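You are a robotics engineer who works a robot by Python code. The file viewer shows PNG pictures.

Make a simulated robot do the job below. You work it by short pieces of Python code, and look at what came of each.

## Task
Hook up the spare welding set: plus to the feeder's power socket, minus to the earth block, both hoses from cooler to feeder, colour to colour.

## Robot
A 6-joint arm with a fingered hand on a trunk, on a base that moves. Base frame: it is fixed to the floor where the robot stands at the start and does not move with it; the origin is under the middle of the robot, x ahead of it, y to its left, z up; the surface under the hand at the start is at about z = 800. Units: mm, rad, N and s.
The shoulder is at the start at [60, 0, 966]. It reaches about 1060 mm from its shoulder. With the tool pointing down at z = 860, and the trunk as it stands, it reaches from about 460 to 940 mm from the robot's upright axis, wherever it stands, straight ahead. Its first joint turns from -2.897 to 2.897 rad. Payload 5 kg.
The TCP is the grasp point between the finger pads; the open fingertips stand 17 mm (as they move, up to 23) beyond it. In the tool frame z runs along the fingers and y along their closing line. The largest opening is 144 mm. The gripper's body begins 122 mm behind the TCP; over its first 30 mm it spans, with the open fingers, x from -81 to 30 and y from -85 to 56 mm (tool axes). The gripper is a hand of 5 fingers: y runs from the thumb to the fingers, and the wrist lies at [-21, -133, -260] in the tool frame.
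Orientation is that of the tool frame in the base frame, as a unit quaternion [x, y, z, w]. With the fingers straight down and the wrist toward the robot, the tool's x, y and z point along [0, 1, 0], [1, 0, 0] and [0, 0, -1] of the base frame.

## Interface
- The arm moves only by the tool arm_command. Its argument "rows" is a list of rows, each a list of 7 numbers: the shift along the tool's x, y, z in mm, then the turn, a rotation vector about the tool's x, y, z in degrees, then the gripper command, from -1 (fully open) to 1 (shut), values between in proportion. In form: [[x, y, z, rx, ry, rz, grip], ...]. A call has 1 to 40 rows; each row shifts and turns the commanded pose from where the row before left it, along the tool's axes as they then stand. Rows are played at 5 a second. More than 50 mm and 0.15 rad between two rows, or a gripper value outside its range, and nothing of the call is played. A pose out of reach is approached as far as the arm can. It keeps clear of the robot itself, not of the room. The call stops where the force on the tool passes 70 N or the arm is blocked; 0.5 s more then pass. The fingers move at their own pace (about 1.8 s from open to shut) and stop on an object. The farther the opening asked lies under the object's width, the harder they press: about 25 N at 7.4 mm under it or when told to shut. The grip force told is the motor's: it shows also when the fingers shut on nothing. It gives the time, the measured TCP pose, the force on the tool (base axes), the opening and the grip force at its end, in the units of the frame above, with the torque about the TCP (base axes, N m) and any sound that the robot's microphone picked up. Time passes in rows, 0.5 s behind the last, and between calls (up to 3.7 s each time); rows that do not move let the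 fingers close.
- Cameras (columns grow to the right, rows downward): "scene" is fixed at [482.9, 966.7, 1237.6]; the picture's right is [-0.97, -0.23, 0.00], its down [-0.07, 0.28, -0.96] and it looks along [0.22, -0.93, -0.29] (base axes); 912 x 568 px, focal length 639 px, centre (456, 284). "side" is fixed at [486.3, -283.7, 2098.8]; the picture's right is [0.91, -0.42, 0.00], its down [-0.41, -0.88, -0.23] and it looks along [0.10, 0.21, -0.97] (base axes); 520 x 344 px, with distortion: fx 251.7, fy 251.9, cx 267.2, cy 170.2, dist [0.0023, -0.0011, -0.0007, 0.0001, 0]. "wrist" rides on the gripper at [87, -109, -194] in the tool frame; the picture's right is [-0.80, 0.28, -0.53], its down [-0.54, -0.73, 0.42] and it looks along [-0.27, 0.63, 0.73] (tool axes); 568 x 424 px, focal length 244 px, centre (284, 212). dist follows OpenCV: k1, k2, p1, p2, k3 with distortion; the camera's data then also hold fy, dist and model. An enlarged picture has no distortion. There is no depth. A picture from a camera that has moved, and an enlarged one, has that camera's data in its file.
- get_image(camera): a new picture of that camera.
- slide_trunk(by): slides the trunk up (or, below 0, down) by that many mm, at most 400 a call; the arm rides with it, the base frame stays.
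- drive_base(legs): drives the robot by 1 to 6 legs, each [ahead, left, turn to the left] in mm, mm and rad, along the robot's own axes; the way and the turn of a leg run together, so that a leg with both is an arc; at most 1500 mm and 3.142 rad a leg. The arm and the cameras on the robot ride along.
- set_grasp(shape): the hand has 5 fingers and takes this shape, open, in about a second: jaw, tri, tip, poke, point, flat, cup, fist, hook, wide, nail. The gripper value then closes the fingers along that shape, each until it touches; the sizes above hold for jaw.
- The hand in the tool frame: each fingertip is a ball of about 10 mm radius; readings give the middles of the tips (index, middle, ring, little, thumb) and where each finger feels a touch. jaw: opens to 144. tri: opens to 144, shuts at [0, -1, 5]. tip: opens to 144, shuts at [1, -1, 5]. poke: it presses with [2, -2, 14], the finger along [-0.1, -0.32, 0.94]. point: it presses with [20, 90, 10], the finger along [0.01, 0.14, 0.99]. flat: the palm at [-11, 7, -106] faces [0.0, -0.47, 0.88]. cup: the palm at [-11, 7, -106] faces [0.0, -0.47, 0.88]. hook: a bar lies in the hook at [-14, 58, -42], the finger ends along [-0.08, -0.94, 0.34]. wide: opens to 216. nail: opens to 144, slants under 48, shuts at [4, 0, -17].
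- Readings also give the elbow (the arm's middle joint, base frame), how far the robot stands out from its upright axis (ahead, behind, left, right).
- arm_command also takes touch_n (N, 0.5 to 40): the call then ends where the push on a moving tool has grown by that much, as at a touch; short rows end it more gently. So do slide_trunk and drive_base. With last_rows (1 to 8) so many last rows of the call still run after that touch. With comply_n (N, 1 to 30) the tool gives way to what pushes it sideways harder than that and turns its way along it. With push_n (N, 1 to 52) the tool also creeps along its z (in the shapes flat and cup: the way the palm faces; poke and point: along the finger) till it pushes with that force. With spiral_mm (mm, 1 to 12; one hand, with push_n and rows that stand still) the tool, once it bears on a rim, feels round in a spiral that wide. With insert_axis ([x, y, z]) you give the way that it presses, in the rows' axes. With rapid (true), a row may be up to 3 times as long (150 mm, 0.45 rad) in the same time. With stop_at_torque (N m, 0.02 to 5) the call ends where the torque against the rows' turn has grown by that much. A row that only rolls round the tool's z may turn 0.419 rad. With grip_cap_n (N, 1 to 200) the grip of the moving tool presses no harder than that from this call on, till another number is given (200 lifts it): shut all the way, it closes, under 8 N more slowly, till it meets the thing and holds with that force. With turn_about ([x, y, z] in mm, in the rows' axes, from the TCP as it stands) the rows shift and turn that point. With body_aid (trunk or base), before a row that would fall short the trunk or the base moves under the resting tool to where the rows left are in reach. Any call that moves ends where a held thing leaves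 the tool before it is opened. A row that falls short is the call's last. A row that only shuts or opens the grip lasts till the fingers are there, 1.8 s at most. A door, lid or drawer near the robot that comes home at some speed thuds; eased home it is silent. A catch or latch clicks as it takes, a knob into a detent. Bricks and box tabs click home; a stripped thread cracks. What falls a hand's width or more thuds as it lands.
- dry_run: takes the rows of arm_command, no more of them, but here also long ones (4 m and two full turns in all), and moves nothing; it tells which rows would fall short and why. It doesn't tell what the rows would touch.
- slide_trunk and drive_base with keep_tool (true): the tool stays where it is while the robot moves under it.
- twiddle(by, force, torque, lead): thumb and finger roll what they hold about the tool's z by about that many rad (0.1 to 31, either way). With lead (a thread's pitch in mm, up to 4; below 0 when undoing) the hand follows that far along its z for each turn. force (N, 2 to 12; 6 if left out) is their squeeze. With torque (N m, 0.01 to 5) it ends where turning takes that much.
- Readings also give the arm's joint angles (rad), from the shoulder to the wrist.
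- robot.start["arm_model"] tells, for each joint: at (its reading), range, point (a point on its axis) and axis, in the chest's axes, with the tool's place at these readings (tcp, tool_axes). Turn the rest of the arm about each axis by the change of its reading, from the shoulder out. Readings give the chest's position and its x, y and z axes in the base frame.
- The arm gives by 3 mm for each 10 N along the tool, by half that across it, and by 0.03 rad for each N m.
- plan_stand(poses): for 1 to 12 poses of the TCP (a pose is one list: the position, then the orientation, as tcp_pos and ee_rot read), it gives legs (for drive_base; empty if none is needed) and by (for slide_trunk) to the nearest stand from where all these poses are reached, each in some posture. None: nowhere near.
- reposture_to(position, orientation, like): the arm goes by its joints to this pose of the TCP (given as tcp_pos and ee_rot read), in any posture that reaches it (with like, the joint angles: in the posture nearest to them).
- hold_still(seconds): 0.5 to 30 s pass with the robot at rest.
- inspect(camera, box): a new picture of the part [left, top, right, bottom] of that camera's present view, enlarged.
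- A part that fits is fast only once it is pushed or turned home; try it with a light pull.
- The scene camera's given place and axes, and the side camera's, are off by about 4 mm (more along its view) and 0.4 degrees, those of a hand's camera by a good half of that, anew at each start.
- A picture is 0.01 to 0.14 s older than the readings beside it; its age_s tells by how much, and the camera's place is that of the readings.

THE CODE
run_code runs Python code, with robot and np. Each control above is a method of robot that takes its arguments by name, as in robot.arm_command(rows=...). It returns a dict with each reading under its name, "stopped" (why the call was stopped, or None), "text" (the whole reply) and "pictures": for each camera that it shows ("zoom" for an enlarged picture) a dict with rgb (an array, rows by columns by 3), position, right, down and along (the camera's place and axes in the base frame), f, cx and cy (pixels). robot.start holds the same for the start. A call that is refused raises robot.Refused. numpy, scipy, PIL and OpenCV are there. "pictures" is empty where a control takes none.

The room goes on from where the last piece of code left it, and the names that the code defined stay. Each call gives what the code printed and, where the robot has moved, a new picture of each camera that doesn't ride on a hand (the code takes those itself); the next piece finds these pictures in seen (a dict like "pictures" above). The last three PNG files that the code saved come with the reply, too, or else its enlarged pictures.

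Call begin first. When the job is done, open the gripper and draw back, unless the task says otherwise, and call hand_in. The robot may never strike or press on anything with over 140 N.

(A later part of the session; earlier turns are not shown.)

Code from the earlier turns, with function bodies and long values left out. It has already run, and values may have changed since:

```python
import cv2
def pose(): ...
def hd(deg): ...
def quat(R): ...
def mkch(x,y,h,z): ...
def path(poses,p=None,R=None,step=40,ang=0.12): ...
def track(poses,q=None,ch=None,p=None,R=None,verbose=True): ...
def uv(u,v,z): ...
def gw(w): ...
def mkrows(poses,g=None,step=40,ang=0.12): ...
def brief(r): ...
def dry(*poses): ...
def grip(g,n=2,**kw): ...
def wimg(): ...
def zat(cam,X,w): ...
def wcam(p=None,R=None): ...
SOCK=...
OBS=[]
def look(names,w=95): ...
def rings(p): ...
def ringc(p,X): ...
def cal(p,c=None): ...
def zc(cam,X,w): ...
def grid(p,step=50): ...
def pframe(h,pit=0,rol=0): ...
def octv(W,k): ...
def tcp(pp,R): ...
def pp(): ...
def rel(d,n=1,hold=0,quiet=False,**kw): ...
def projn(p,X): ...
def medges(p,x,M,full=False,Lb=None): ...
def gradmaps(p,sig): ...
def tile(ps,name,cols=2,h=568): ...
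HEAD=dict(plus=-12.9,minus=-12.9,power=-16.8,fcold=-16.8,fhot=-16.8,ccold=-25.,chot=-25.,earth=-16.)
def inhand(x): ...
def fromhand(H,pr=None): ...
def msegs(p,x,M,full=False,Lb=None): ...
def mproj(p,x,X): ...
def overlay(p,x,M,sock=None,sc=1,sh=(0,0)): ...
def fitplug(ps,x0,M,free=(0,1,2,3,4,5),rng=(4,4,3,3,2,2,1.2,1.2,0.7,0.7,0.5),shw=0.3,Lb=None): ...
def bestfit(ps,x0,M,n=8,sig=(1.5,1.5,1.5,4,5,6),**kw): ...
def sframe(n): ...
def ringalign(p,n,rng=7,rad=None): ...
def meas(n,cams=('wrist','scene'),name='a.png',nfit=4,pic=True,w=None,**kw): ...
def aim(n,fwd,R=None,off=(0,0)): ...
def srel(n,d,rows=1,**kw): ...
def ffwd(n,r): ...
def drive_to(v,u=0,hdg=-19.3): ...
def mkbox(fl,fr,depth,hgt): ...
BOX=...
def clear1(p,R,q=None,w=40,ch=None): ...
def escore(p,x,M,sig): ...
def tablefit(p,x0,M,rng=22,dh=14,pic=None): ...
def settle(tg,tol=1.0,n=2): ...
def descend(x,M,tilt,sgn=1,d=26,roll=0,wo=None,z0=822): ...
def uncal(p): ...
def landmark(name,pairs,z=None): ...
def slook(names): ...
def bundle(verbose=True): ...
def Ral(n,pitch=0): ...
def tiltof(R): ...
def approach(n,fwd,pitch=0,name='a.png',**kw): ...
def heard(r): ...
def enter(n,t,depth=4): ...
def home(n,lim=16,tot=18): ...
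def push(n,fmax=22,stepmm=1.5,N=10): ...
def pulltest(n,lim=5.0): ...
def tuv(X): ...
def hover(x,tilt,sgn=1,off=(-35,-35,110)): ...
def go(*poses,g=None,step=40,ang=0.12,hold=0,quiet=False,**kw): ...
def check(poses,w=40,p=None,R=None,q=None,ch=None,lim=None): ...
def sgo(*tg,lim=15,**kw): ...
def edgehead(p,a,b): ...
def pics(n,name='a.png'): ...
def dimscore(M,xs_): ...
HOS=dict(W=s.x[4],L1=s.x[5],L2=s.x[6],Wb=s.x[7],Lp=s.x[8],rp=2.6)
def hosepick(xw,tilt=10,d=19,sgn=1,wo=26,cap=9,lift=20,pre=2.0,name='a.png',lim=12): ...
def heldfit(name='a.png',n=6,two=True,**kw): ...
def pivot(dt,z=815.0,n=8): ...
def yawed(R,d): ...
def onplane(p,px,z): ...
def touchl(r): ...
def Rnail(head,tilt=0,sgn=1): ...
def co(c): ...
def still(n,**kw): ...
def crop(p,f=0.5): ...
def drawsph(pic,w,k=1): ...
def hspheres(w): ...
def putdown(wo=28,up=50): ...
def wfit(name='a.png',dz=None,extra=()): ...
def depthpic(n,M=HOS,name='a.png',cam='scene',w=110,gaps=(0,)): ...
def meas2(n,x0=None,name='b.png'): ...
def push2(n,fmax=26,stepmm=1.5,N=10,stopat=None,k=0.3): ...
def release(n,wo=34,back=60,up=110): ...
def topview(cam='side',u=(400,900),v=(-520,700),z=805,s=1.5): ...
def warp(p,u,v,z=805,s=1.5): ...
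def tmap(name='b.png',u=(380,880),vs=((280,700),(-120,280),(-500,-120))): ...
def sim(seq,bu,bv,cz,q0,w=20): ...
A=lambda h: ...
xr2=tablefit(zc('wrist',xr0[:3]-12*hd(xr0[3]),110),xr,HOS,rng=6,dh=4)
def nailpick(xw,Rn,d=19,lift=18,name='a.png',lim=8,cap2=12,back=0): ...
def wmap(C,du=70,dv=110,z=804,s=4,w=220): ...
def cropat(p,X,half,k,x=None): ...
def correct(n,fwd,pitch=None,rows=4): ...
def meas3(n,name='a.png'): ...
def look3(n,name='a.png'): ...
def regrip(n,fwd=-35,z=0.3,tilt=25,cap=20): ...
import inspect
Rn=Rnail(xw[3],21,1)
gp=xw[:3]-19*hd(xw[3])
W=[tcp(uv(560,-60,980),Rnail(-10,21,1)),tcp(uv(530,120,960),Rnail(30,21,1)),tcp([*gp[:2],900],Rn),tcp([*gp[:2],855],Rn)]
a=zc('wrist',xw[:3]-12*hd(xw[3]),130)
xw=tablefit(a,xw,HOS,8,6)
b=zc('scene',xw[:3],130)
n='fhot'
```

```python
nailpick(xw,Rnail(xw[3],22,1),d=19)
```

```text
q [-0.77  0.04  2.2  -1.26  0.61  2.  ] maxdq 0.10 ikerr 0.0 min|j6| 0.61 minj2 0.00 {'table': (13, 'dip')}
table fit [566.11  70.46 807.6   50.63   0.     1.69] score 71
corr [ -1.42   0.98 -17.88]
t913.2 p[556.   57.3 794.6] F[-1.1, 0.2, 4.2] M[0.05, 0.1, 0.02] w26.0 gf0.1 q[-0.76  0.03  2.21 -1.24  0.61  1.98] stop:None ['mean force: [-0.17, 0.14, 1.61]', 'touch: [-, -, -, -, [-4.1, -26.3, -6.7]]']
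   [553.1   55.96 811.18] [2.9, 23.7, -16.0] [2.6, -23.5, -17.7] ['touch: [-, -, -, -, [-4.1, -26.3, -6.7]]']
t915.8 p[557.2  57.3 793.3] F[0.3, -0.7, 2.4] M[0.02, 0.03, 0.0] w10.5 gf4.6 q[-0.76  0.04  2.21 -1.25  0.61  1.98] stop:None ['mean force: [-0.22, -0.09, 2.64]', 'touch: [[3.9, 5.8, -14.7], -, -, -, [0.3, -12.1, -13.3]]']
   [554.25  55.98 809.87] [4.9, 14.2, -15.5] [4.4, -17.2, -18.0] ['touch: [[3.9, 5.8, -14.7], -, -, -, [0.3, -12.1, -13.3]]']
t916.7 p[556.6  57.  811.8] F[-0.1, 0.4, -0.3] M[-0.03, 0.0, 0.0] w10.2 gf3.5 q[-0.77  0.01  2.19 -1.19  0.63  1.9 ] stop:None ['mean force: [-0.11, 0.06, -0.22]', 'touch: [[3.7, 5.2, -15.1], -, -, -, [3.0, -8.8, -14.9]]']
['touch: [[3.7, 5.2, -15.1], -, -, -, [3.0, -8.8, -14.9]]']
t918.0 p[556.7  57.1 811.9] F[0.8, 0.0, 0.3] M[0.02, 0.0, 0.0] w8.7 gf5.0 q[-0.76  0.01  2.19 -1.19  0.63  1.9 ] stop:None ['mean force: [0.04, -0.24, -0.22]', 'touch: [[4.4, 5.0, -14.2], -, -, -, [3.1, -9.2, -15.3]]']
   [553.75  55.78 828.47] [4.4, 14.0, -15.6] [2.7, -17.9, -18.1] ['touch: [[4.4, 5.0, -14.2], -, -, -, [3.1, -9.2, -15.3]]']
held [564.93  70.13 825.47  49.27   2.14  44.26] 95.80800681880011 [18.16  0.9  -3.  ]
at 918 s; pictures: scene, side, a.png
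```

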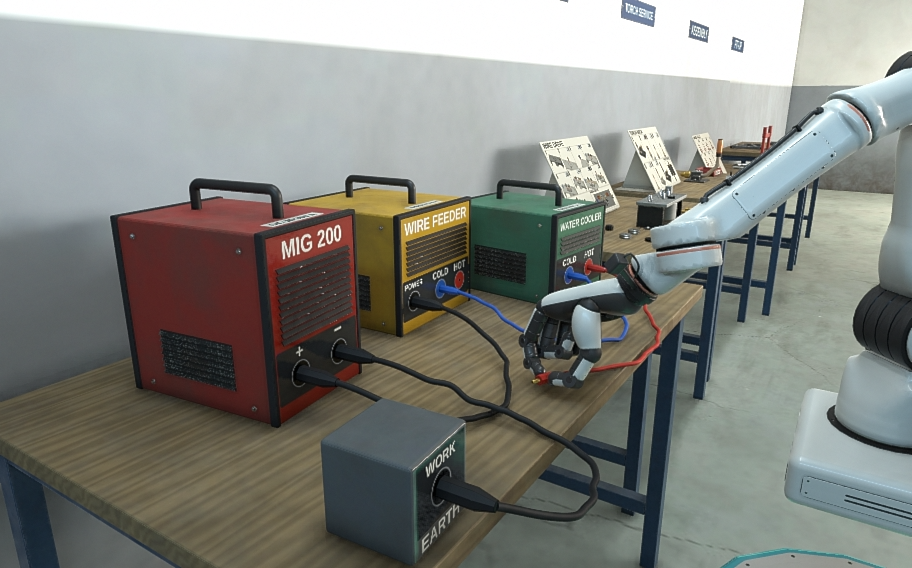

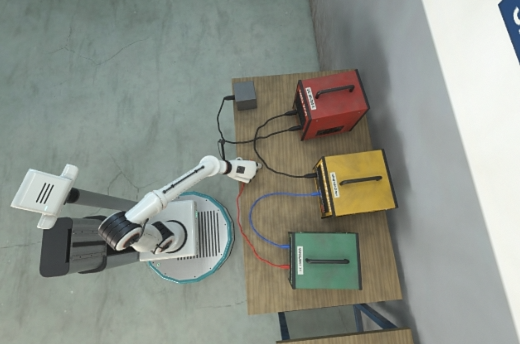

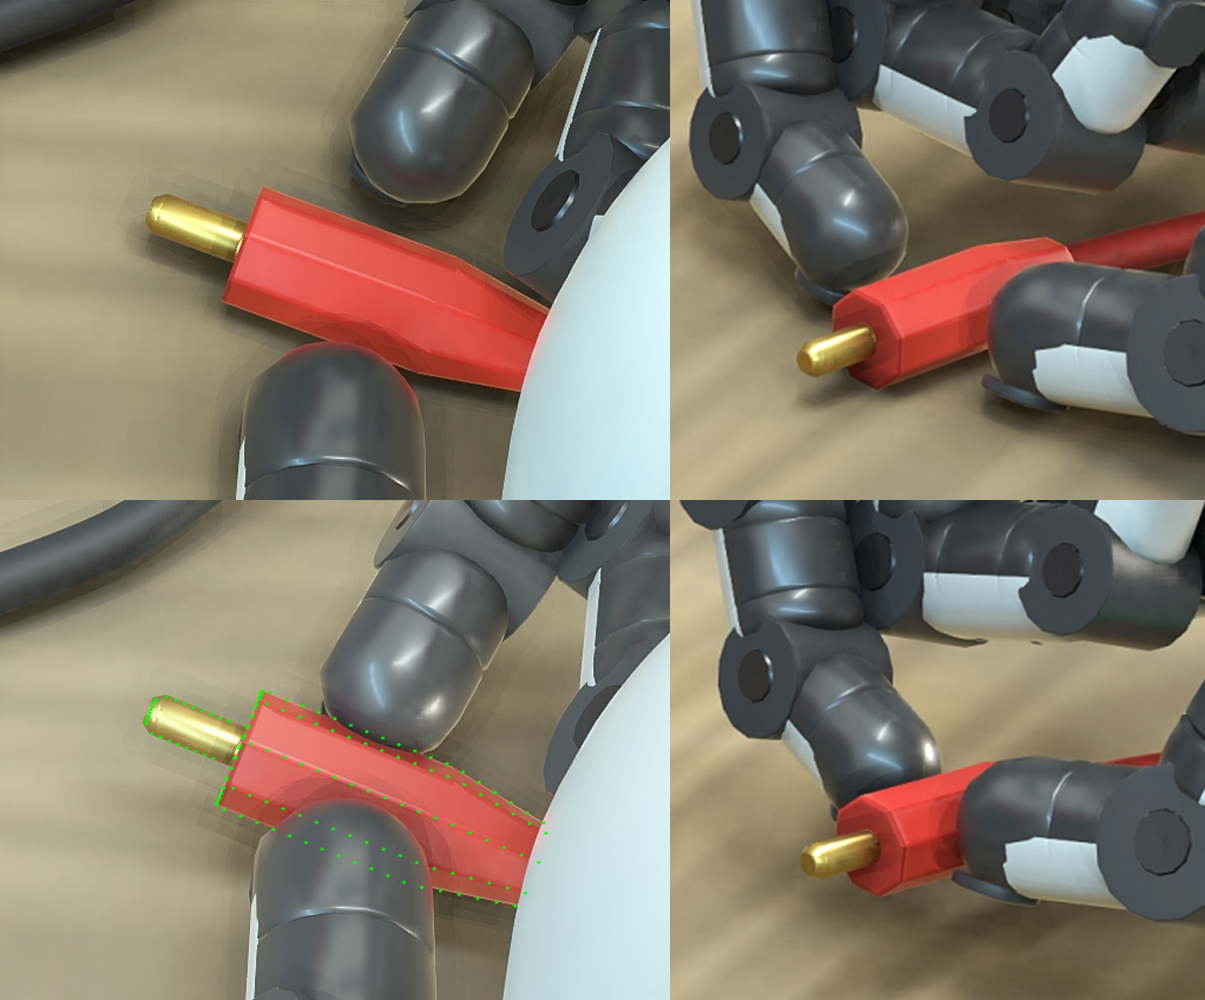

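```python
Rc=pose()[1];h0=49.3
sgo(tcp(uv(530,215,865),yawed(Rc,-5)),tcp(uv(590,165,890),yawed(Rc,-20)),step=5,ang=0.035,hold=2,lim=10,touch_n=4)
x=wfit()
```

```text
q [-0.63  0.07  1.95 -1.12  0.93  1.77] maxdq 0.07 ikerr 0.0 min|j6| 0.68 minj2 -0.01 {'table': (49, 'dip')}
t924.0 p[615.6 -38.5 873.9] F[-0.5, 0.6, -0.2] M[0.01, 0.02, 0.0] w8.6 gf6.0 q[-0.64  0.07  1.96 -1.13  0.94  1.78] stop:None ['mean force: [-0.18, 0.23, -0.17]', 'touch: [[3.6, 5.9, -13.5], -, -, -, [2.6, -9.5, -14.2]]']
held [630.2  -27.43 887.49  25.14   6.85  90.55] score 90 [20.44  2.63 -5.46] tilt 22.0 w 8.6 gf 6.0
at 925 s; pictures: scene, side, a.png
```

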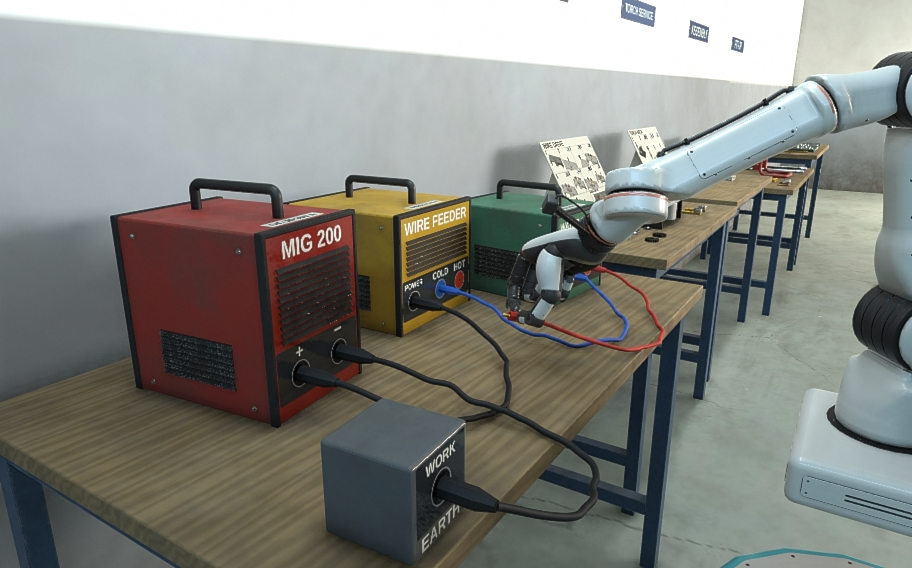

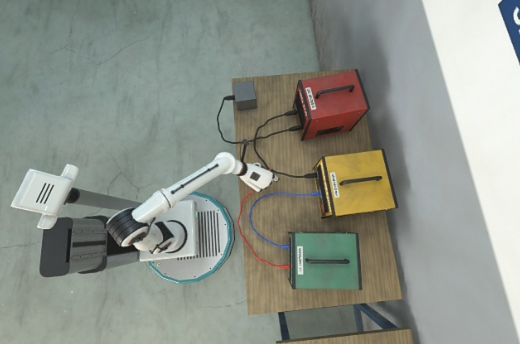

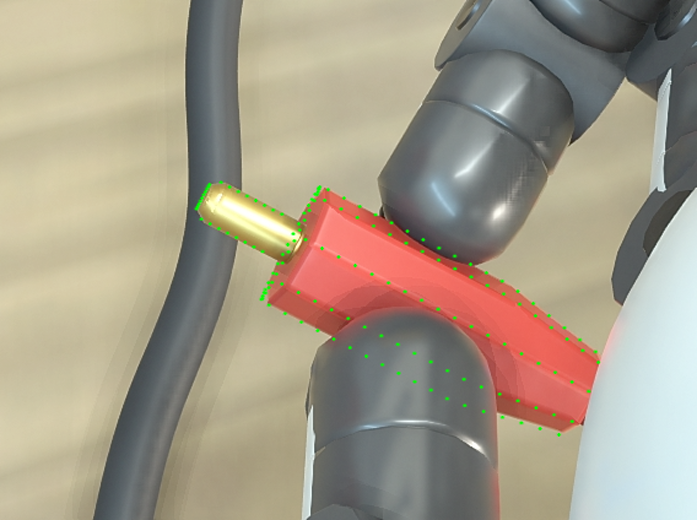

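```python
sgo(tcp(uv(655,110,892),yawed(Rc,-34)),tcp(uv(705,45,888),yawed(Rc,-48)),step=5,ang=0.035,hold=2,lim=10,touch_n=4)
x=wfit()
```

```text
q [-0.43  0.35  1.6  -1.18  1.23  1.82] maxdq 0.06 ikerr 0.0 min|j6| 0.98 minj2 0.12 {}
t934.6 p[ 682.2 -193.2  870.6] F[-0.2, 0.1, 0.2] M[-0.01, 0.01, -0.01] w6.9 gf6.1 q[-0.43  0.34  1.62 -1.19  1.22  1.82] stop:None ['mean force: [0.06, -0.31, -0.28]', 'touch: [[3.9, 4.9, -12.7], -, -, -, [-0.2, -7.8, -8.9]]']
held [ 700.89 -190.8   884.14   -1.18   10.49  116.26] score 82 [20.69  1.5  -6.91] tilt 21.8 w 6.9 gf 6.1
at 935 s; pictures: scene, side, a.png
```

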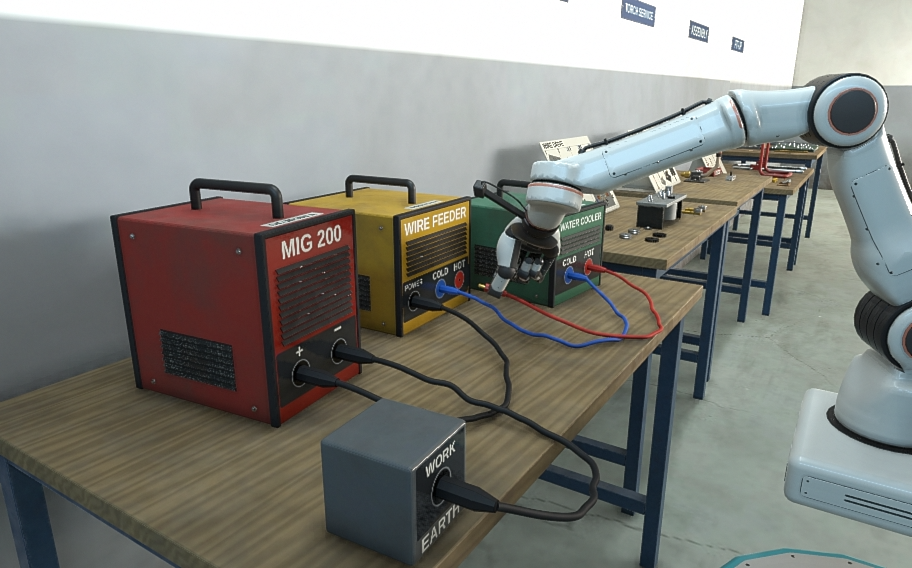

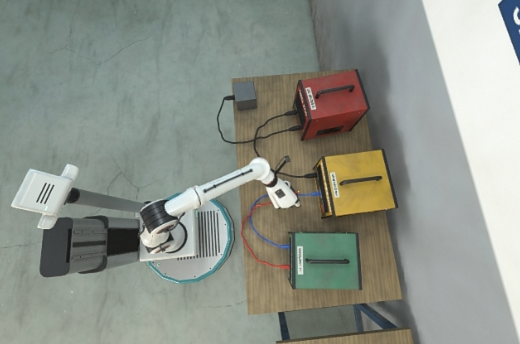

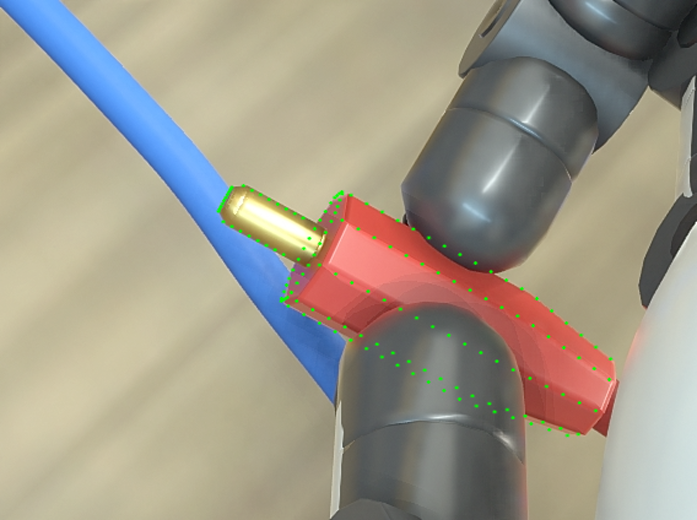

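```python
sgo(tcp(uv(728,-5,884),yawed(Rc,-57)),tcp(uv(745,-42,862),yawed(Rc,-64)),step=5,ang=0.035,hold=2,lim=10,touch_n=4)
x=wfit()
```

```text
q [-0.31  0.5   1.44 -1.22  1.37  1.87] maxdq 0.06 ikerr 0.0 min|j6| 1.27 minj2 0.38 {'cool': (20, 'mcp')}
t939.4 p[ 691.5 -285.8  845.5] F[-0.1, -0.5, 0.0] M[0.04, 0.01, 0.0] w6.9 gf5.0 q[-0.31  0.5   1.45 -1.22  1.36  1.88] stop:None ['mean force: [0.08, 0.0, -0.04]', 'touch: [[4.4, 4.7, -13.7], -, -, -, [0.1, -6.9, -9.2]]']
held [ 710.8  -288.07  859.08  -19.55    8.65  116.82] score 90 [21.26  3.3  -6.27] tilt 21.9 w 6.9 gf 5.0
at 939 s; pictures: scene, side, a.png
```

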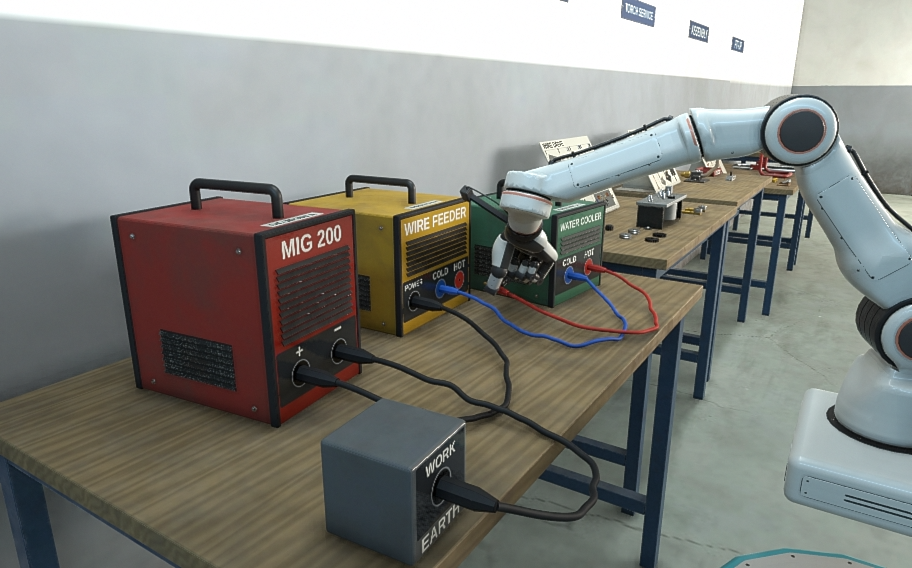

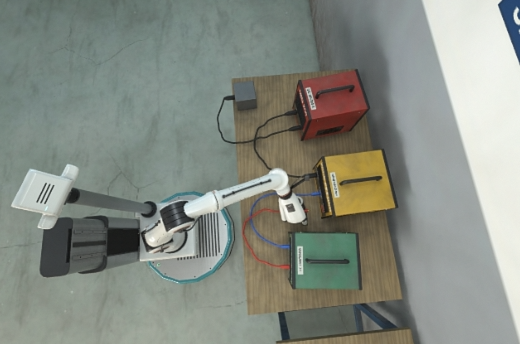

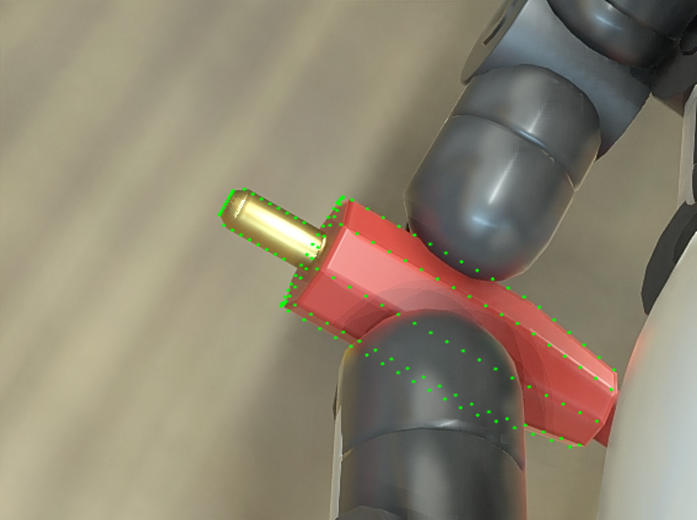

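```python
n='fhot'
sgo(aim(n,-28,Ral(n,7.5)),step=4,ang=0.03,hold=2,lim=5)
x,t=meas3(n);print(tiltof(pose()[1]))
```

```text
q [-0.28  0.57  1.33 -1.19  1.36  1.78] maxdq 0.06 ikerr 0.0 min|j6| 1.36 minj2 0.53 {'feed': (40, 'cam'), 'cool': (20, 'mcp')}
t941.4 p[ 718.5 -299.9  843.8] F[-0.7, -1.0, -0.6] M[0.03, -0.03, 0.01] w6.9 gf5.2 q[-0.28  0.57  1.33 -1.2   1.36  1.8 ] stop:None ['mean force: [0.17, 0.34, -0.23]', 'touch: [[4.0, 5.3, -13.2], -, -, -, [0.3, -8.2, -9.6]]']
tip(fwd,left,up) [-29.64  -1.66   0.09] dyaw 3.5 pitch 13.5 roll 116.2 | pinch [-62.61  -4.95   1.93] | sh [-0.22  0.16 -0.26 -0.09] score 204 rings [array([-0.5, -0.7, 19. , 44. ]), array([-0.3,  0.1, 19. , 66.5])]
21.297128504806906
at 941 s; pictures: scene, side, a.png
```

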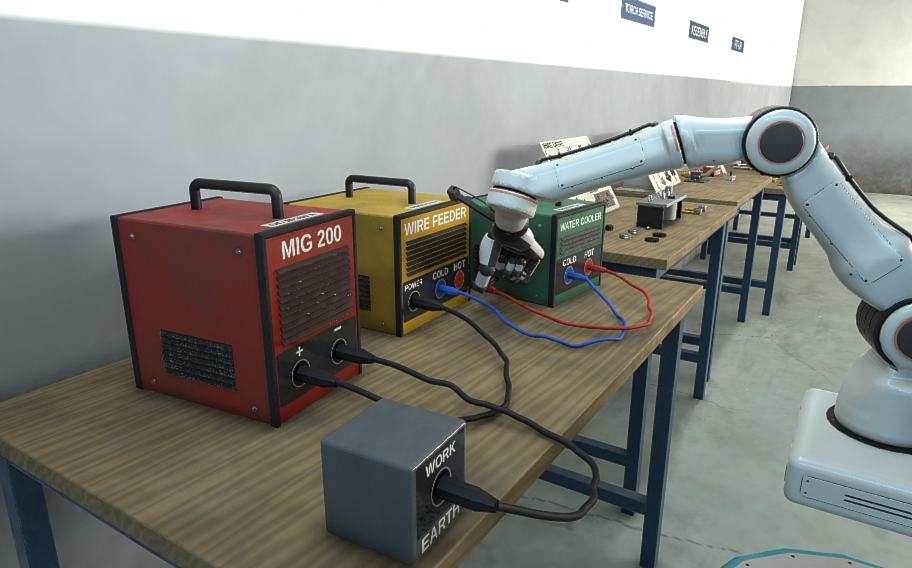

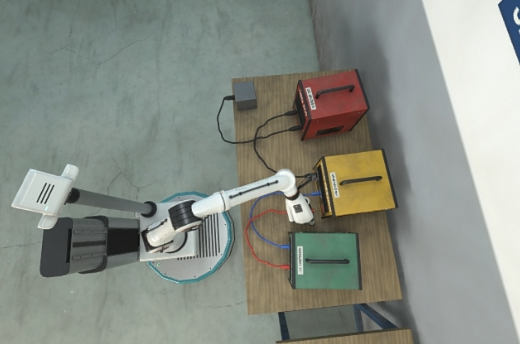

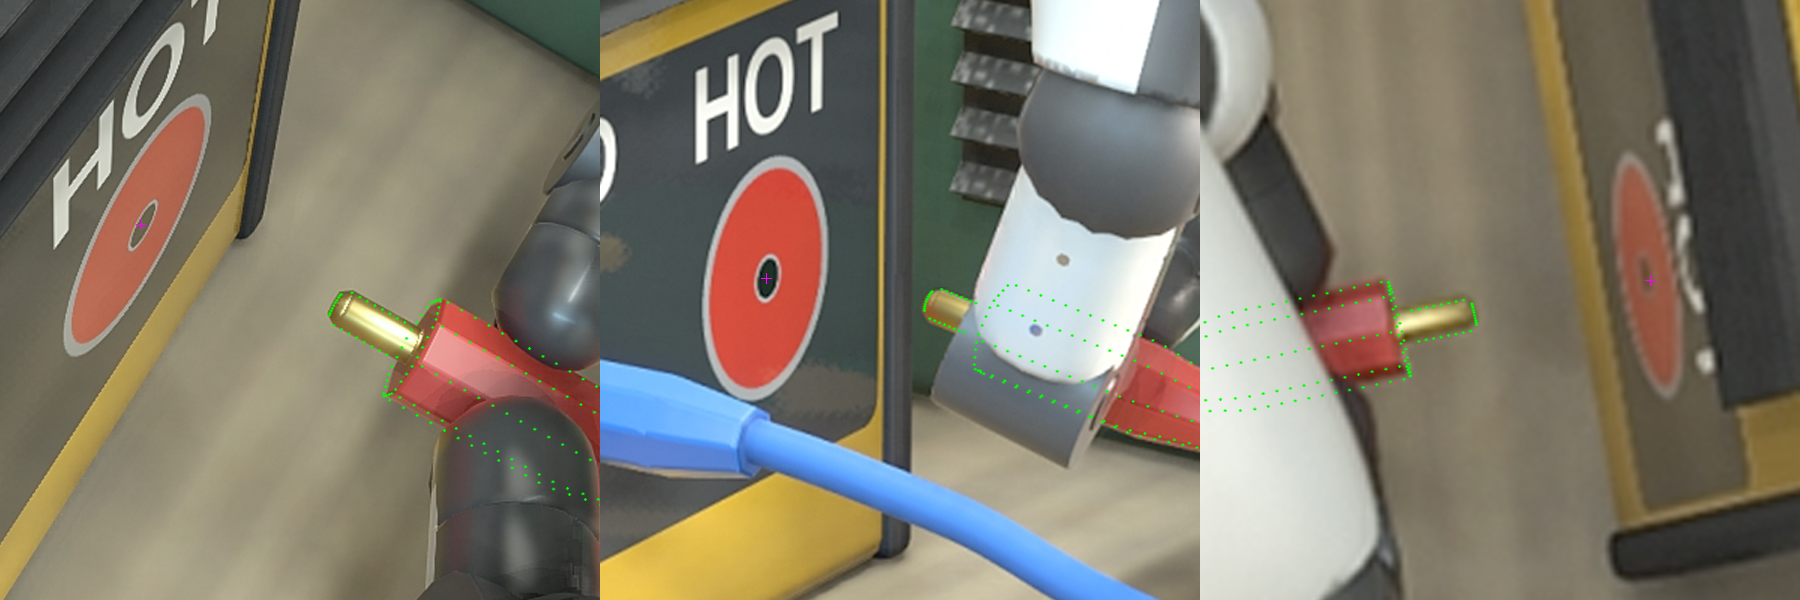

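```python
correct(n,-15,pitch=11.5)
x,t=meas3(n);print(tiltof(pose()[1]))
p_,R_=pose();cam=p_+R_@np.array([87,-109,-194.]);print('cam',sframe(n).T@(cam-SOCK[n]))
check([(p_+19*hd(HEAD[n]),R_)],22)
```

```text
t942.8 p[ 733.2 -299.9  844.6] F[0.2, -0.8, -1.0] M[-0.04, -0.01, 0.01] w6.5 gf5.0 q[-0.29  0.67  1.16 -1.21  1.51  1.69] stop:None ['mean force: [0.06, -0.1, -0.49]', 'touch: [[3.8, 4.7, -12.6], -, -, -, [0.2, -8.6, -8.0]]']
tip(fwd,left,up) [-15.64   1.11   0.17] dyaw 2.1 pitch 12.5 roll 118.4 | pinch [-47.76  -0.42   2.85] | sh [-0.1   0.11 -0.17 -0.13] score 185 rings [array([-0.4, -0.2, 19. , 25.2]), array([-0.3,  0.1, 19. , 65.2])]
18.701316536479737
cam [-28.84 113.73 194.67]
q [-0.28  0.74  1.05 -1.21  1.54  1.65] maxdq 0.10 ikerr 0.0 min|j6| 1.54 minj2 0.74 {'feed': (7, 'cam'), 'cool': (32, 'mcp')}
at 943 s; pictures: scene, side, a.png
```

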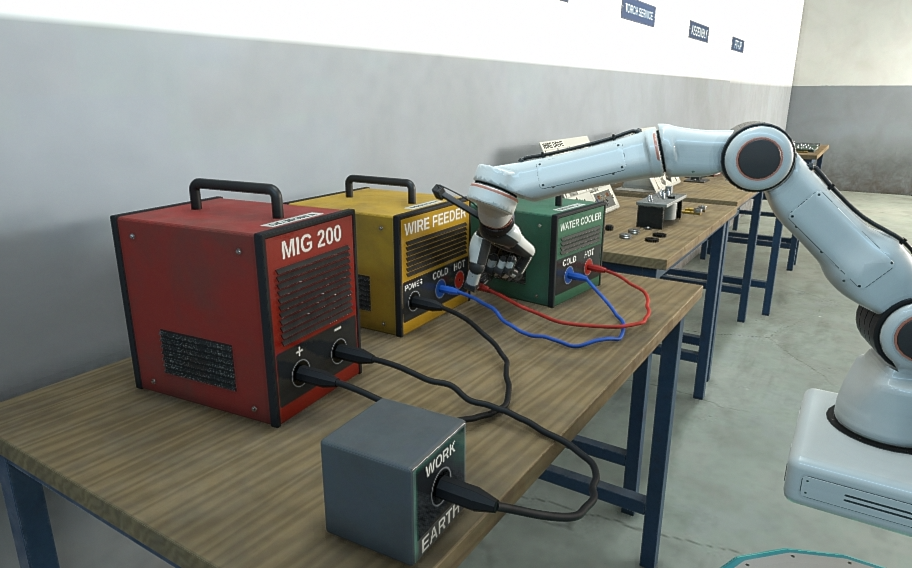

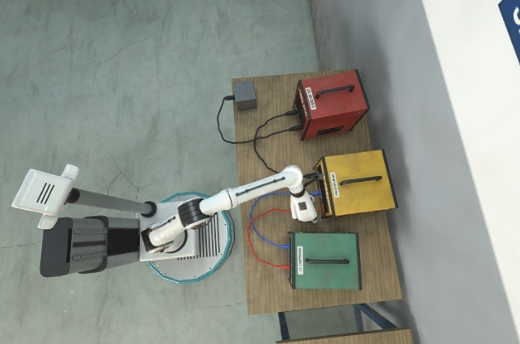

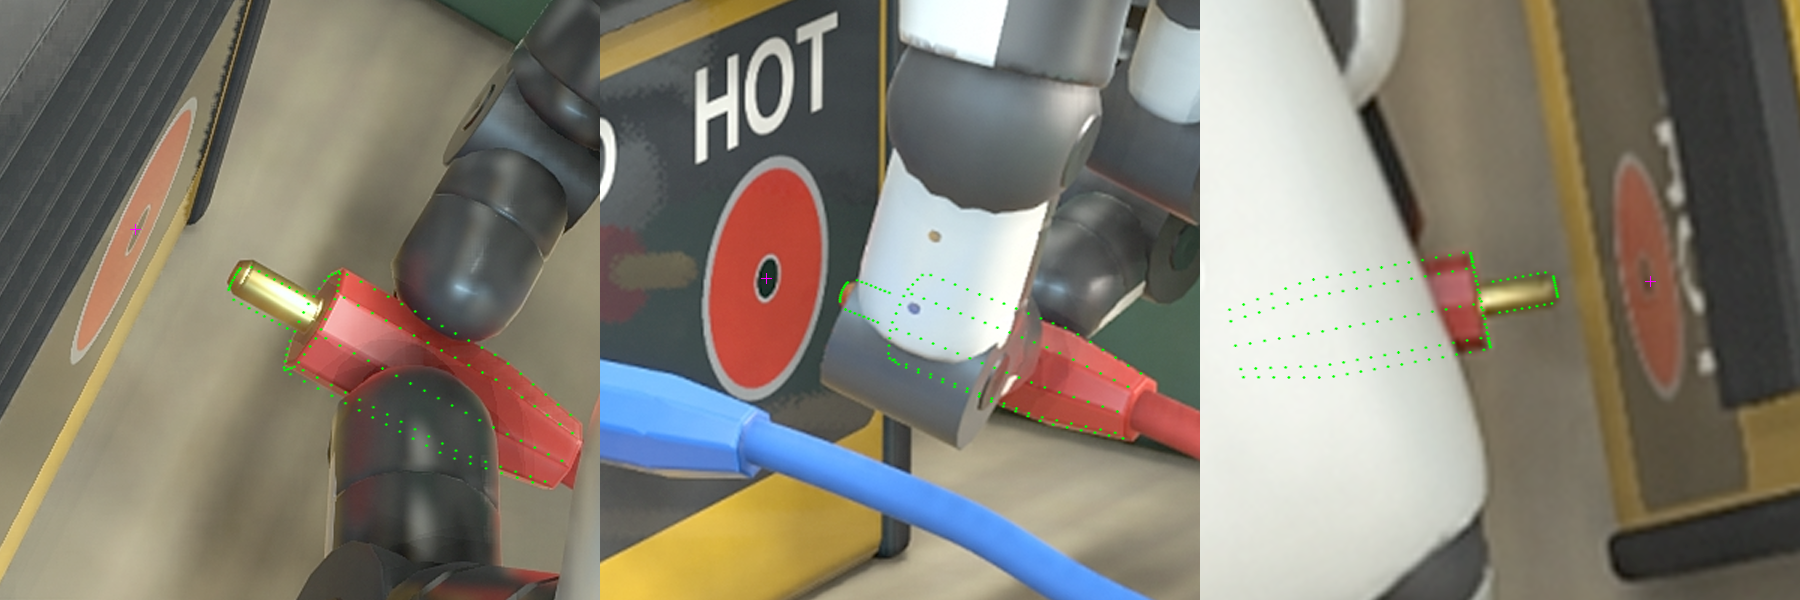

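```python
srel(n,[-t[0]-3.5,-t[1]*0.9,-t[2]-0.2],4,hold=1)
look3(n,'b.png')
srel(n,[8,0,0.3],8,touch_n=2.5)
look3(n)
```

```text
t944.0 pinch [-35.89  -2.13   0.25] F(sock) [0.78 1.51 0.1 ] w6.5 gf5.4 tips [4.2, 12.9, -16.1] [3.7, -15.5, -18.3] []
t946.0 pinch [-30.26  -1.68   0.64] F(sock) [-0.86 -0.27  1.1 ] w6.8 gf7.6 tips [5.2, 13.9, -15.7] [3.7, -15.5, -18.3] ["stopped in row 8: the force on the tool changed by as much as was asked; the commanded pose now lies on the row's line, as far along as the tool got"]
at 946 s; pictures: scene, side, b.png, a.png
```

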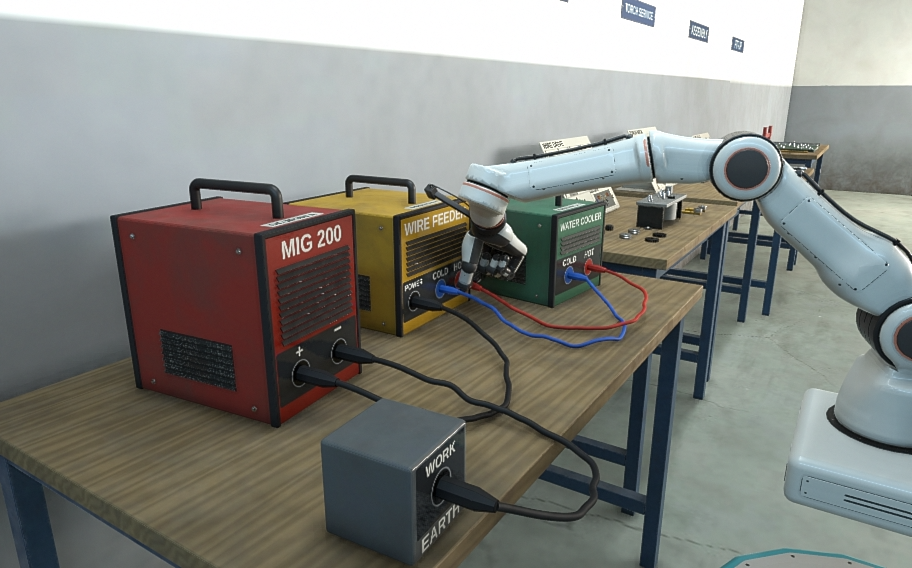

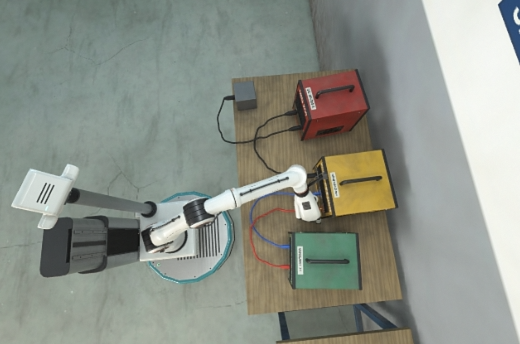

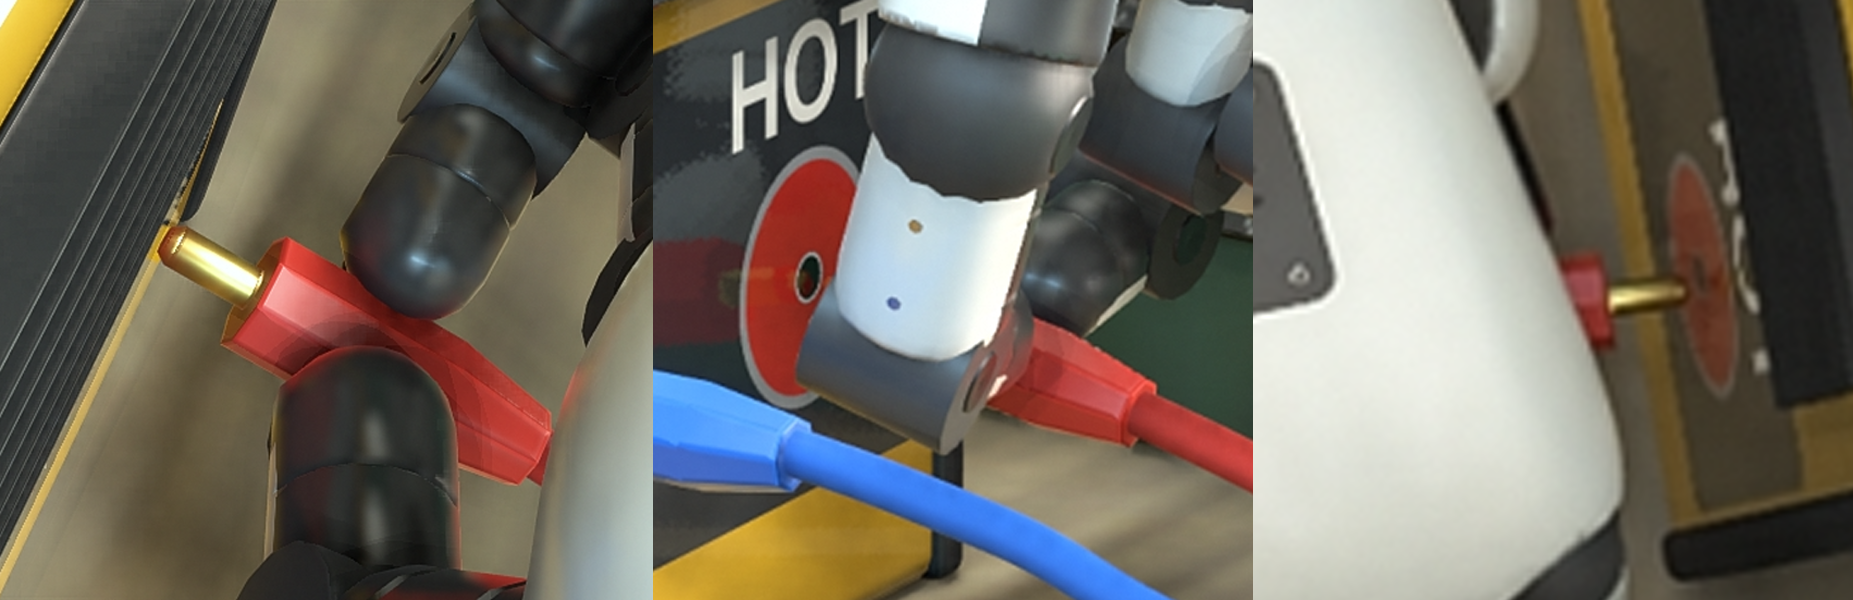

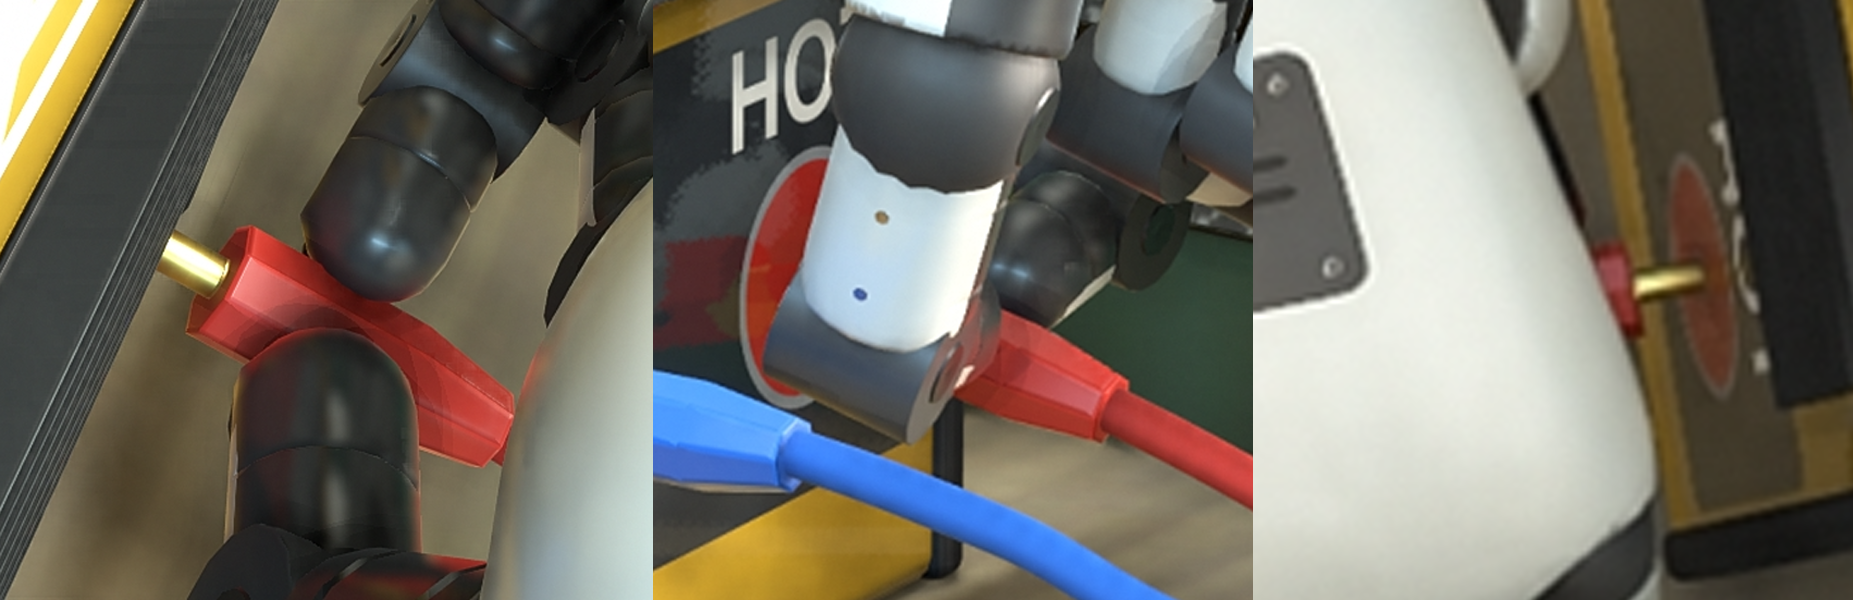

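```python
x,t=meas3(n)
depthpic(n,name='b.png')
a=zc('side',SOCK[n]-10*hd(HEAD[n]),87);tile([cropat(a,SOCK[n]-5*hd(HEAD[n]),120,8)],'c.png',h=800)
```

```text
tip(fwd,left,up) [ 0.74  2.33 -0.91] dyaw 10.5 pitch 14.7 roll 103.0 | pinch [-30.26  -1.68   0.64] | sh [-0.28 -0.07 -0.49  0.13] score 153 rings [array([ 3.2,  3.4, 19. , 13.6]), array([-0.4,  0.2, 19. , 32.3])]
(np.float64(-0.35590406145541476), np.float64(0.21904614513382356), 19.0, np.float64(32.22303771972656))
at 946 s; pictures: a.png, b.png, c.png
```

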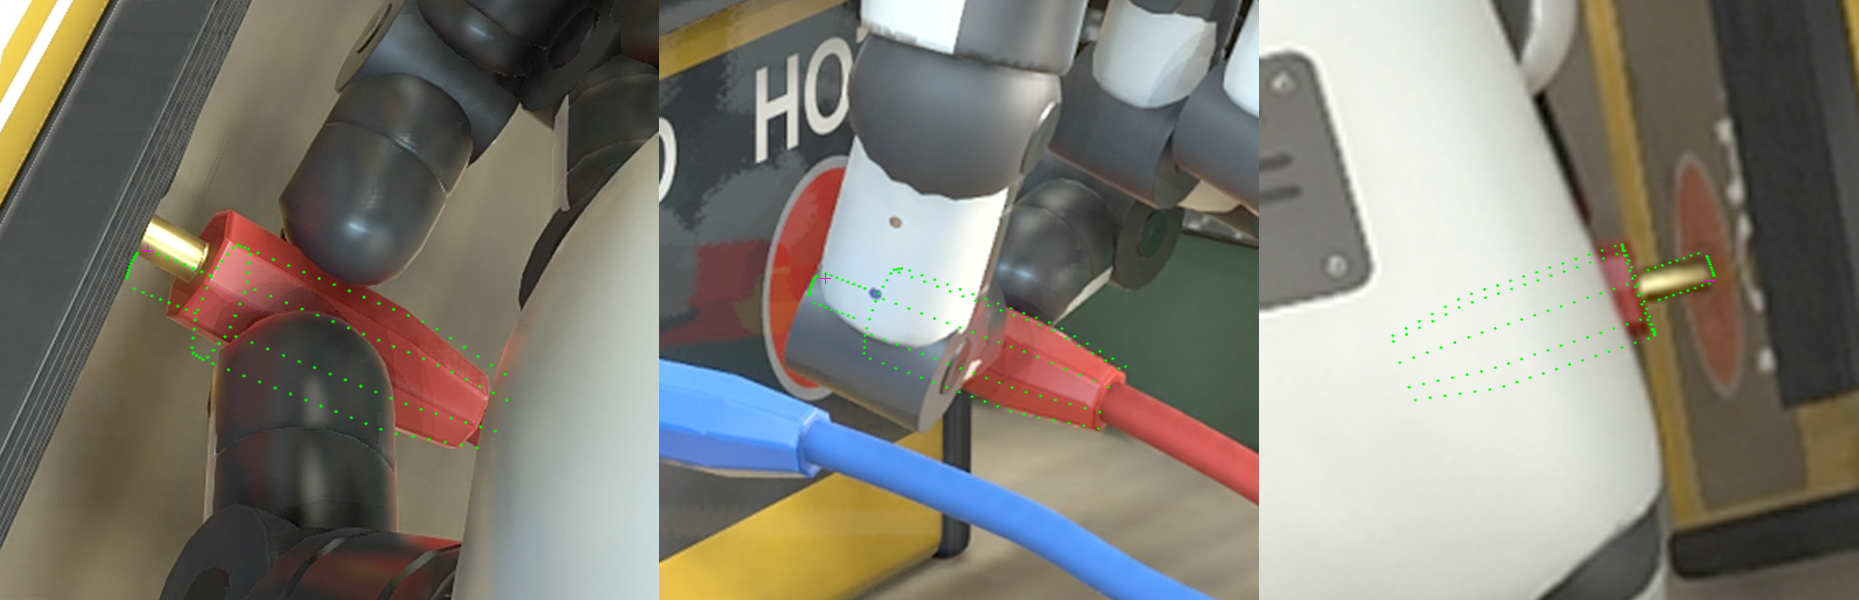

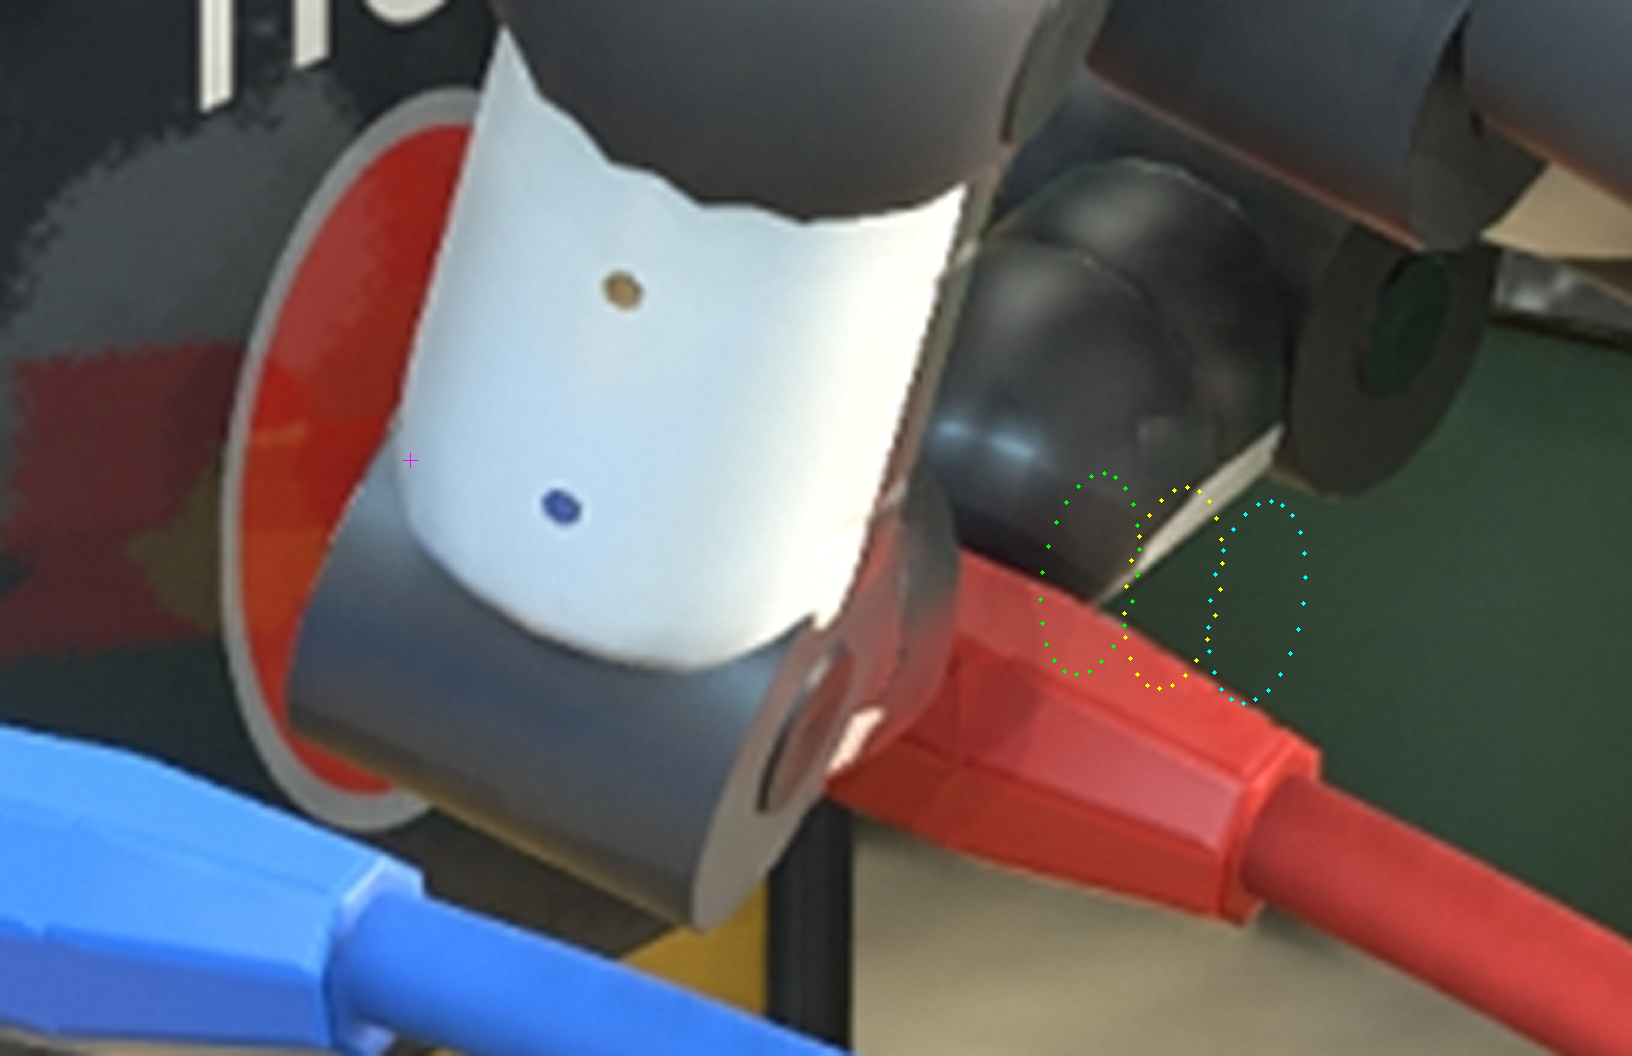

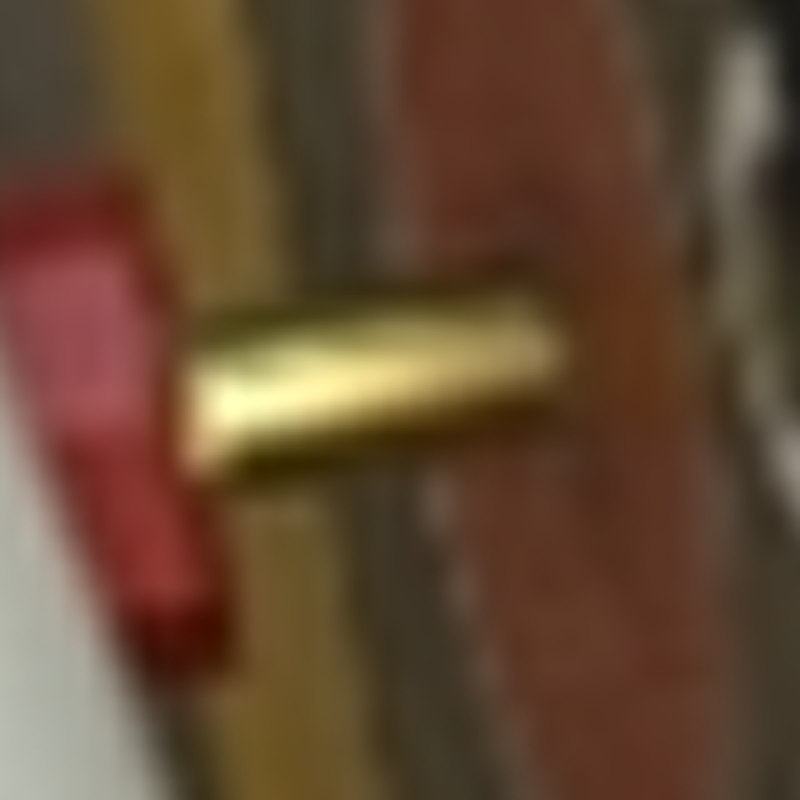

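```python
p_,R_=pose();cam=p_+R_@np.array([87,-109,-194.]);print('cam',sframe(n).T@(cam-SOCK[n]),cam)
a=zc('scene',cam,110);b=zc('side',cam,87)
def mark(p,X):
    im=p['rgb'].copy()
    for q in projn(p,np.array(X)): cv2.drawMarker(im,(int(q[0]),int(q[1])),(255,0,255),cv2.MARKER_CROSS,10,1)
    return im
tile([mark(a,[cam,cam-[0,0,cam[2]-1026]]),mark(b,[cam,cam-[0,0,cam[2]-1026]])],'a.png',h=560)
```

```text
cam [-11.56 112.95 192.21] [ 800.27 -200.92 1050.68]
at 946 s; pictures: a.png
```

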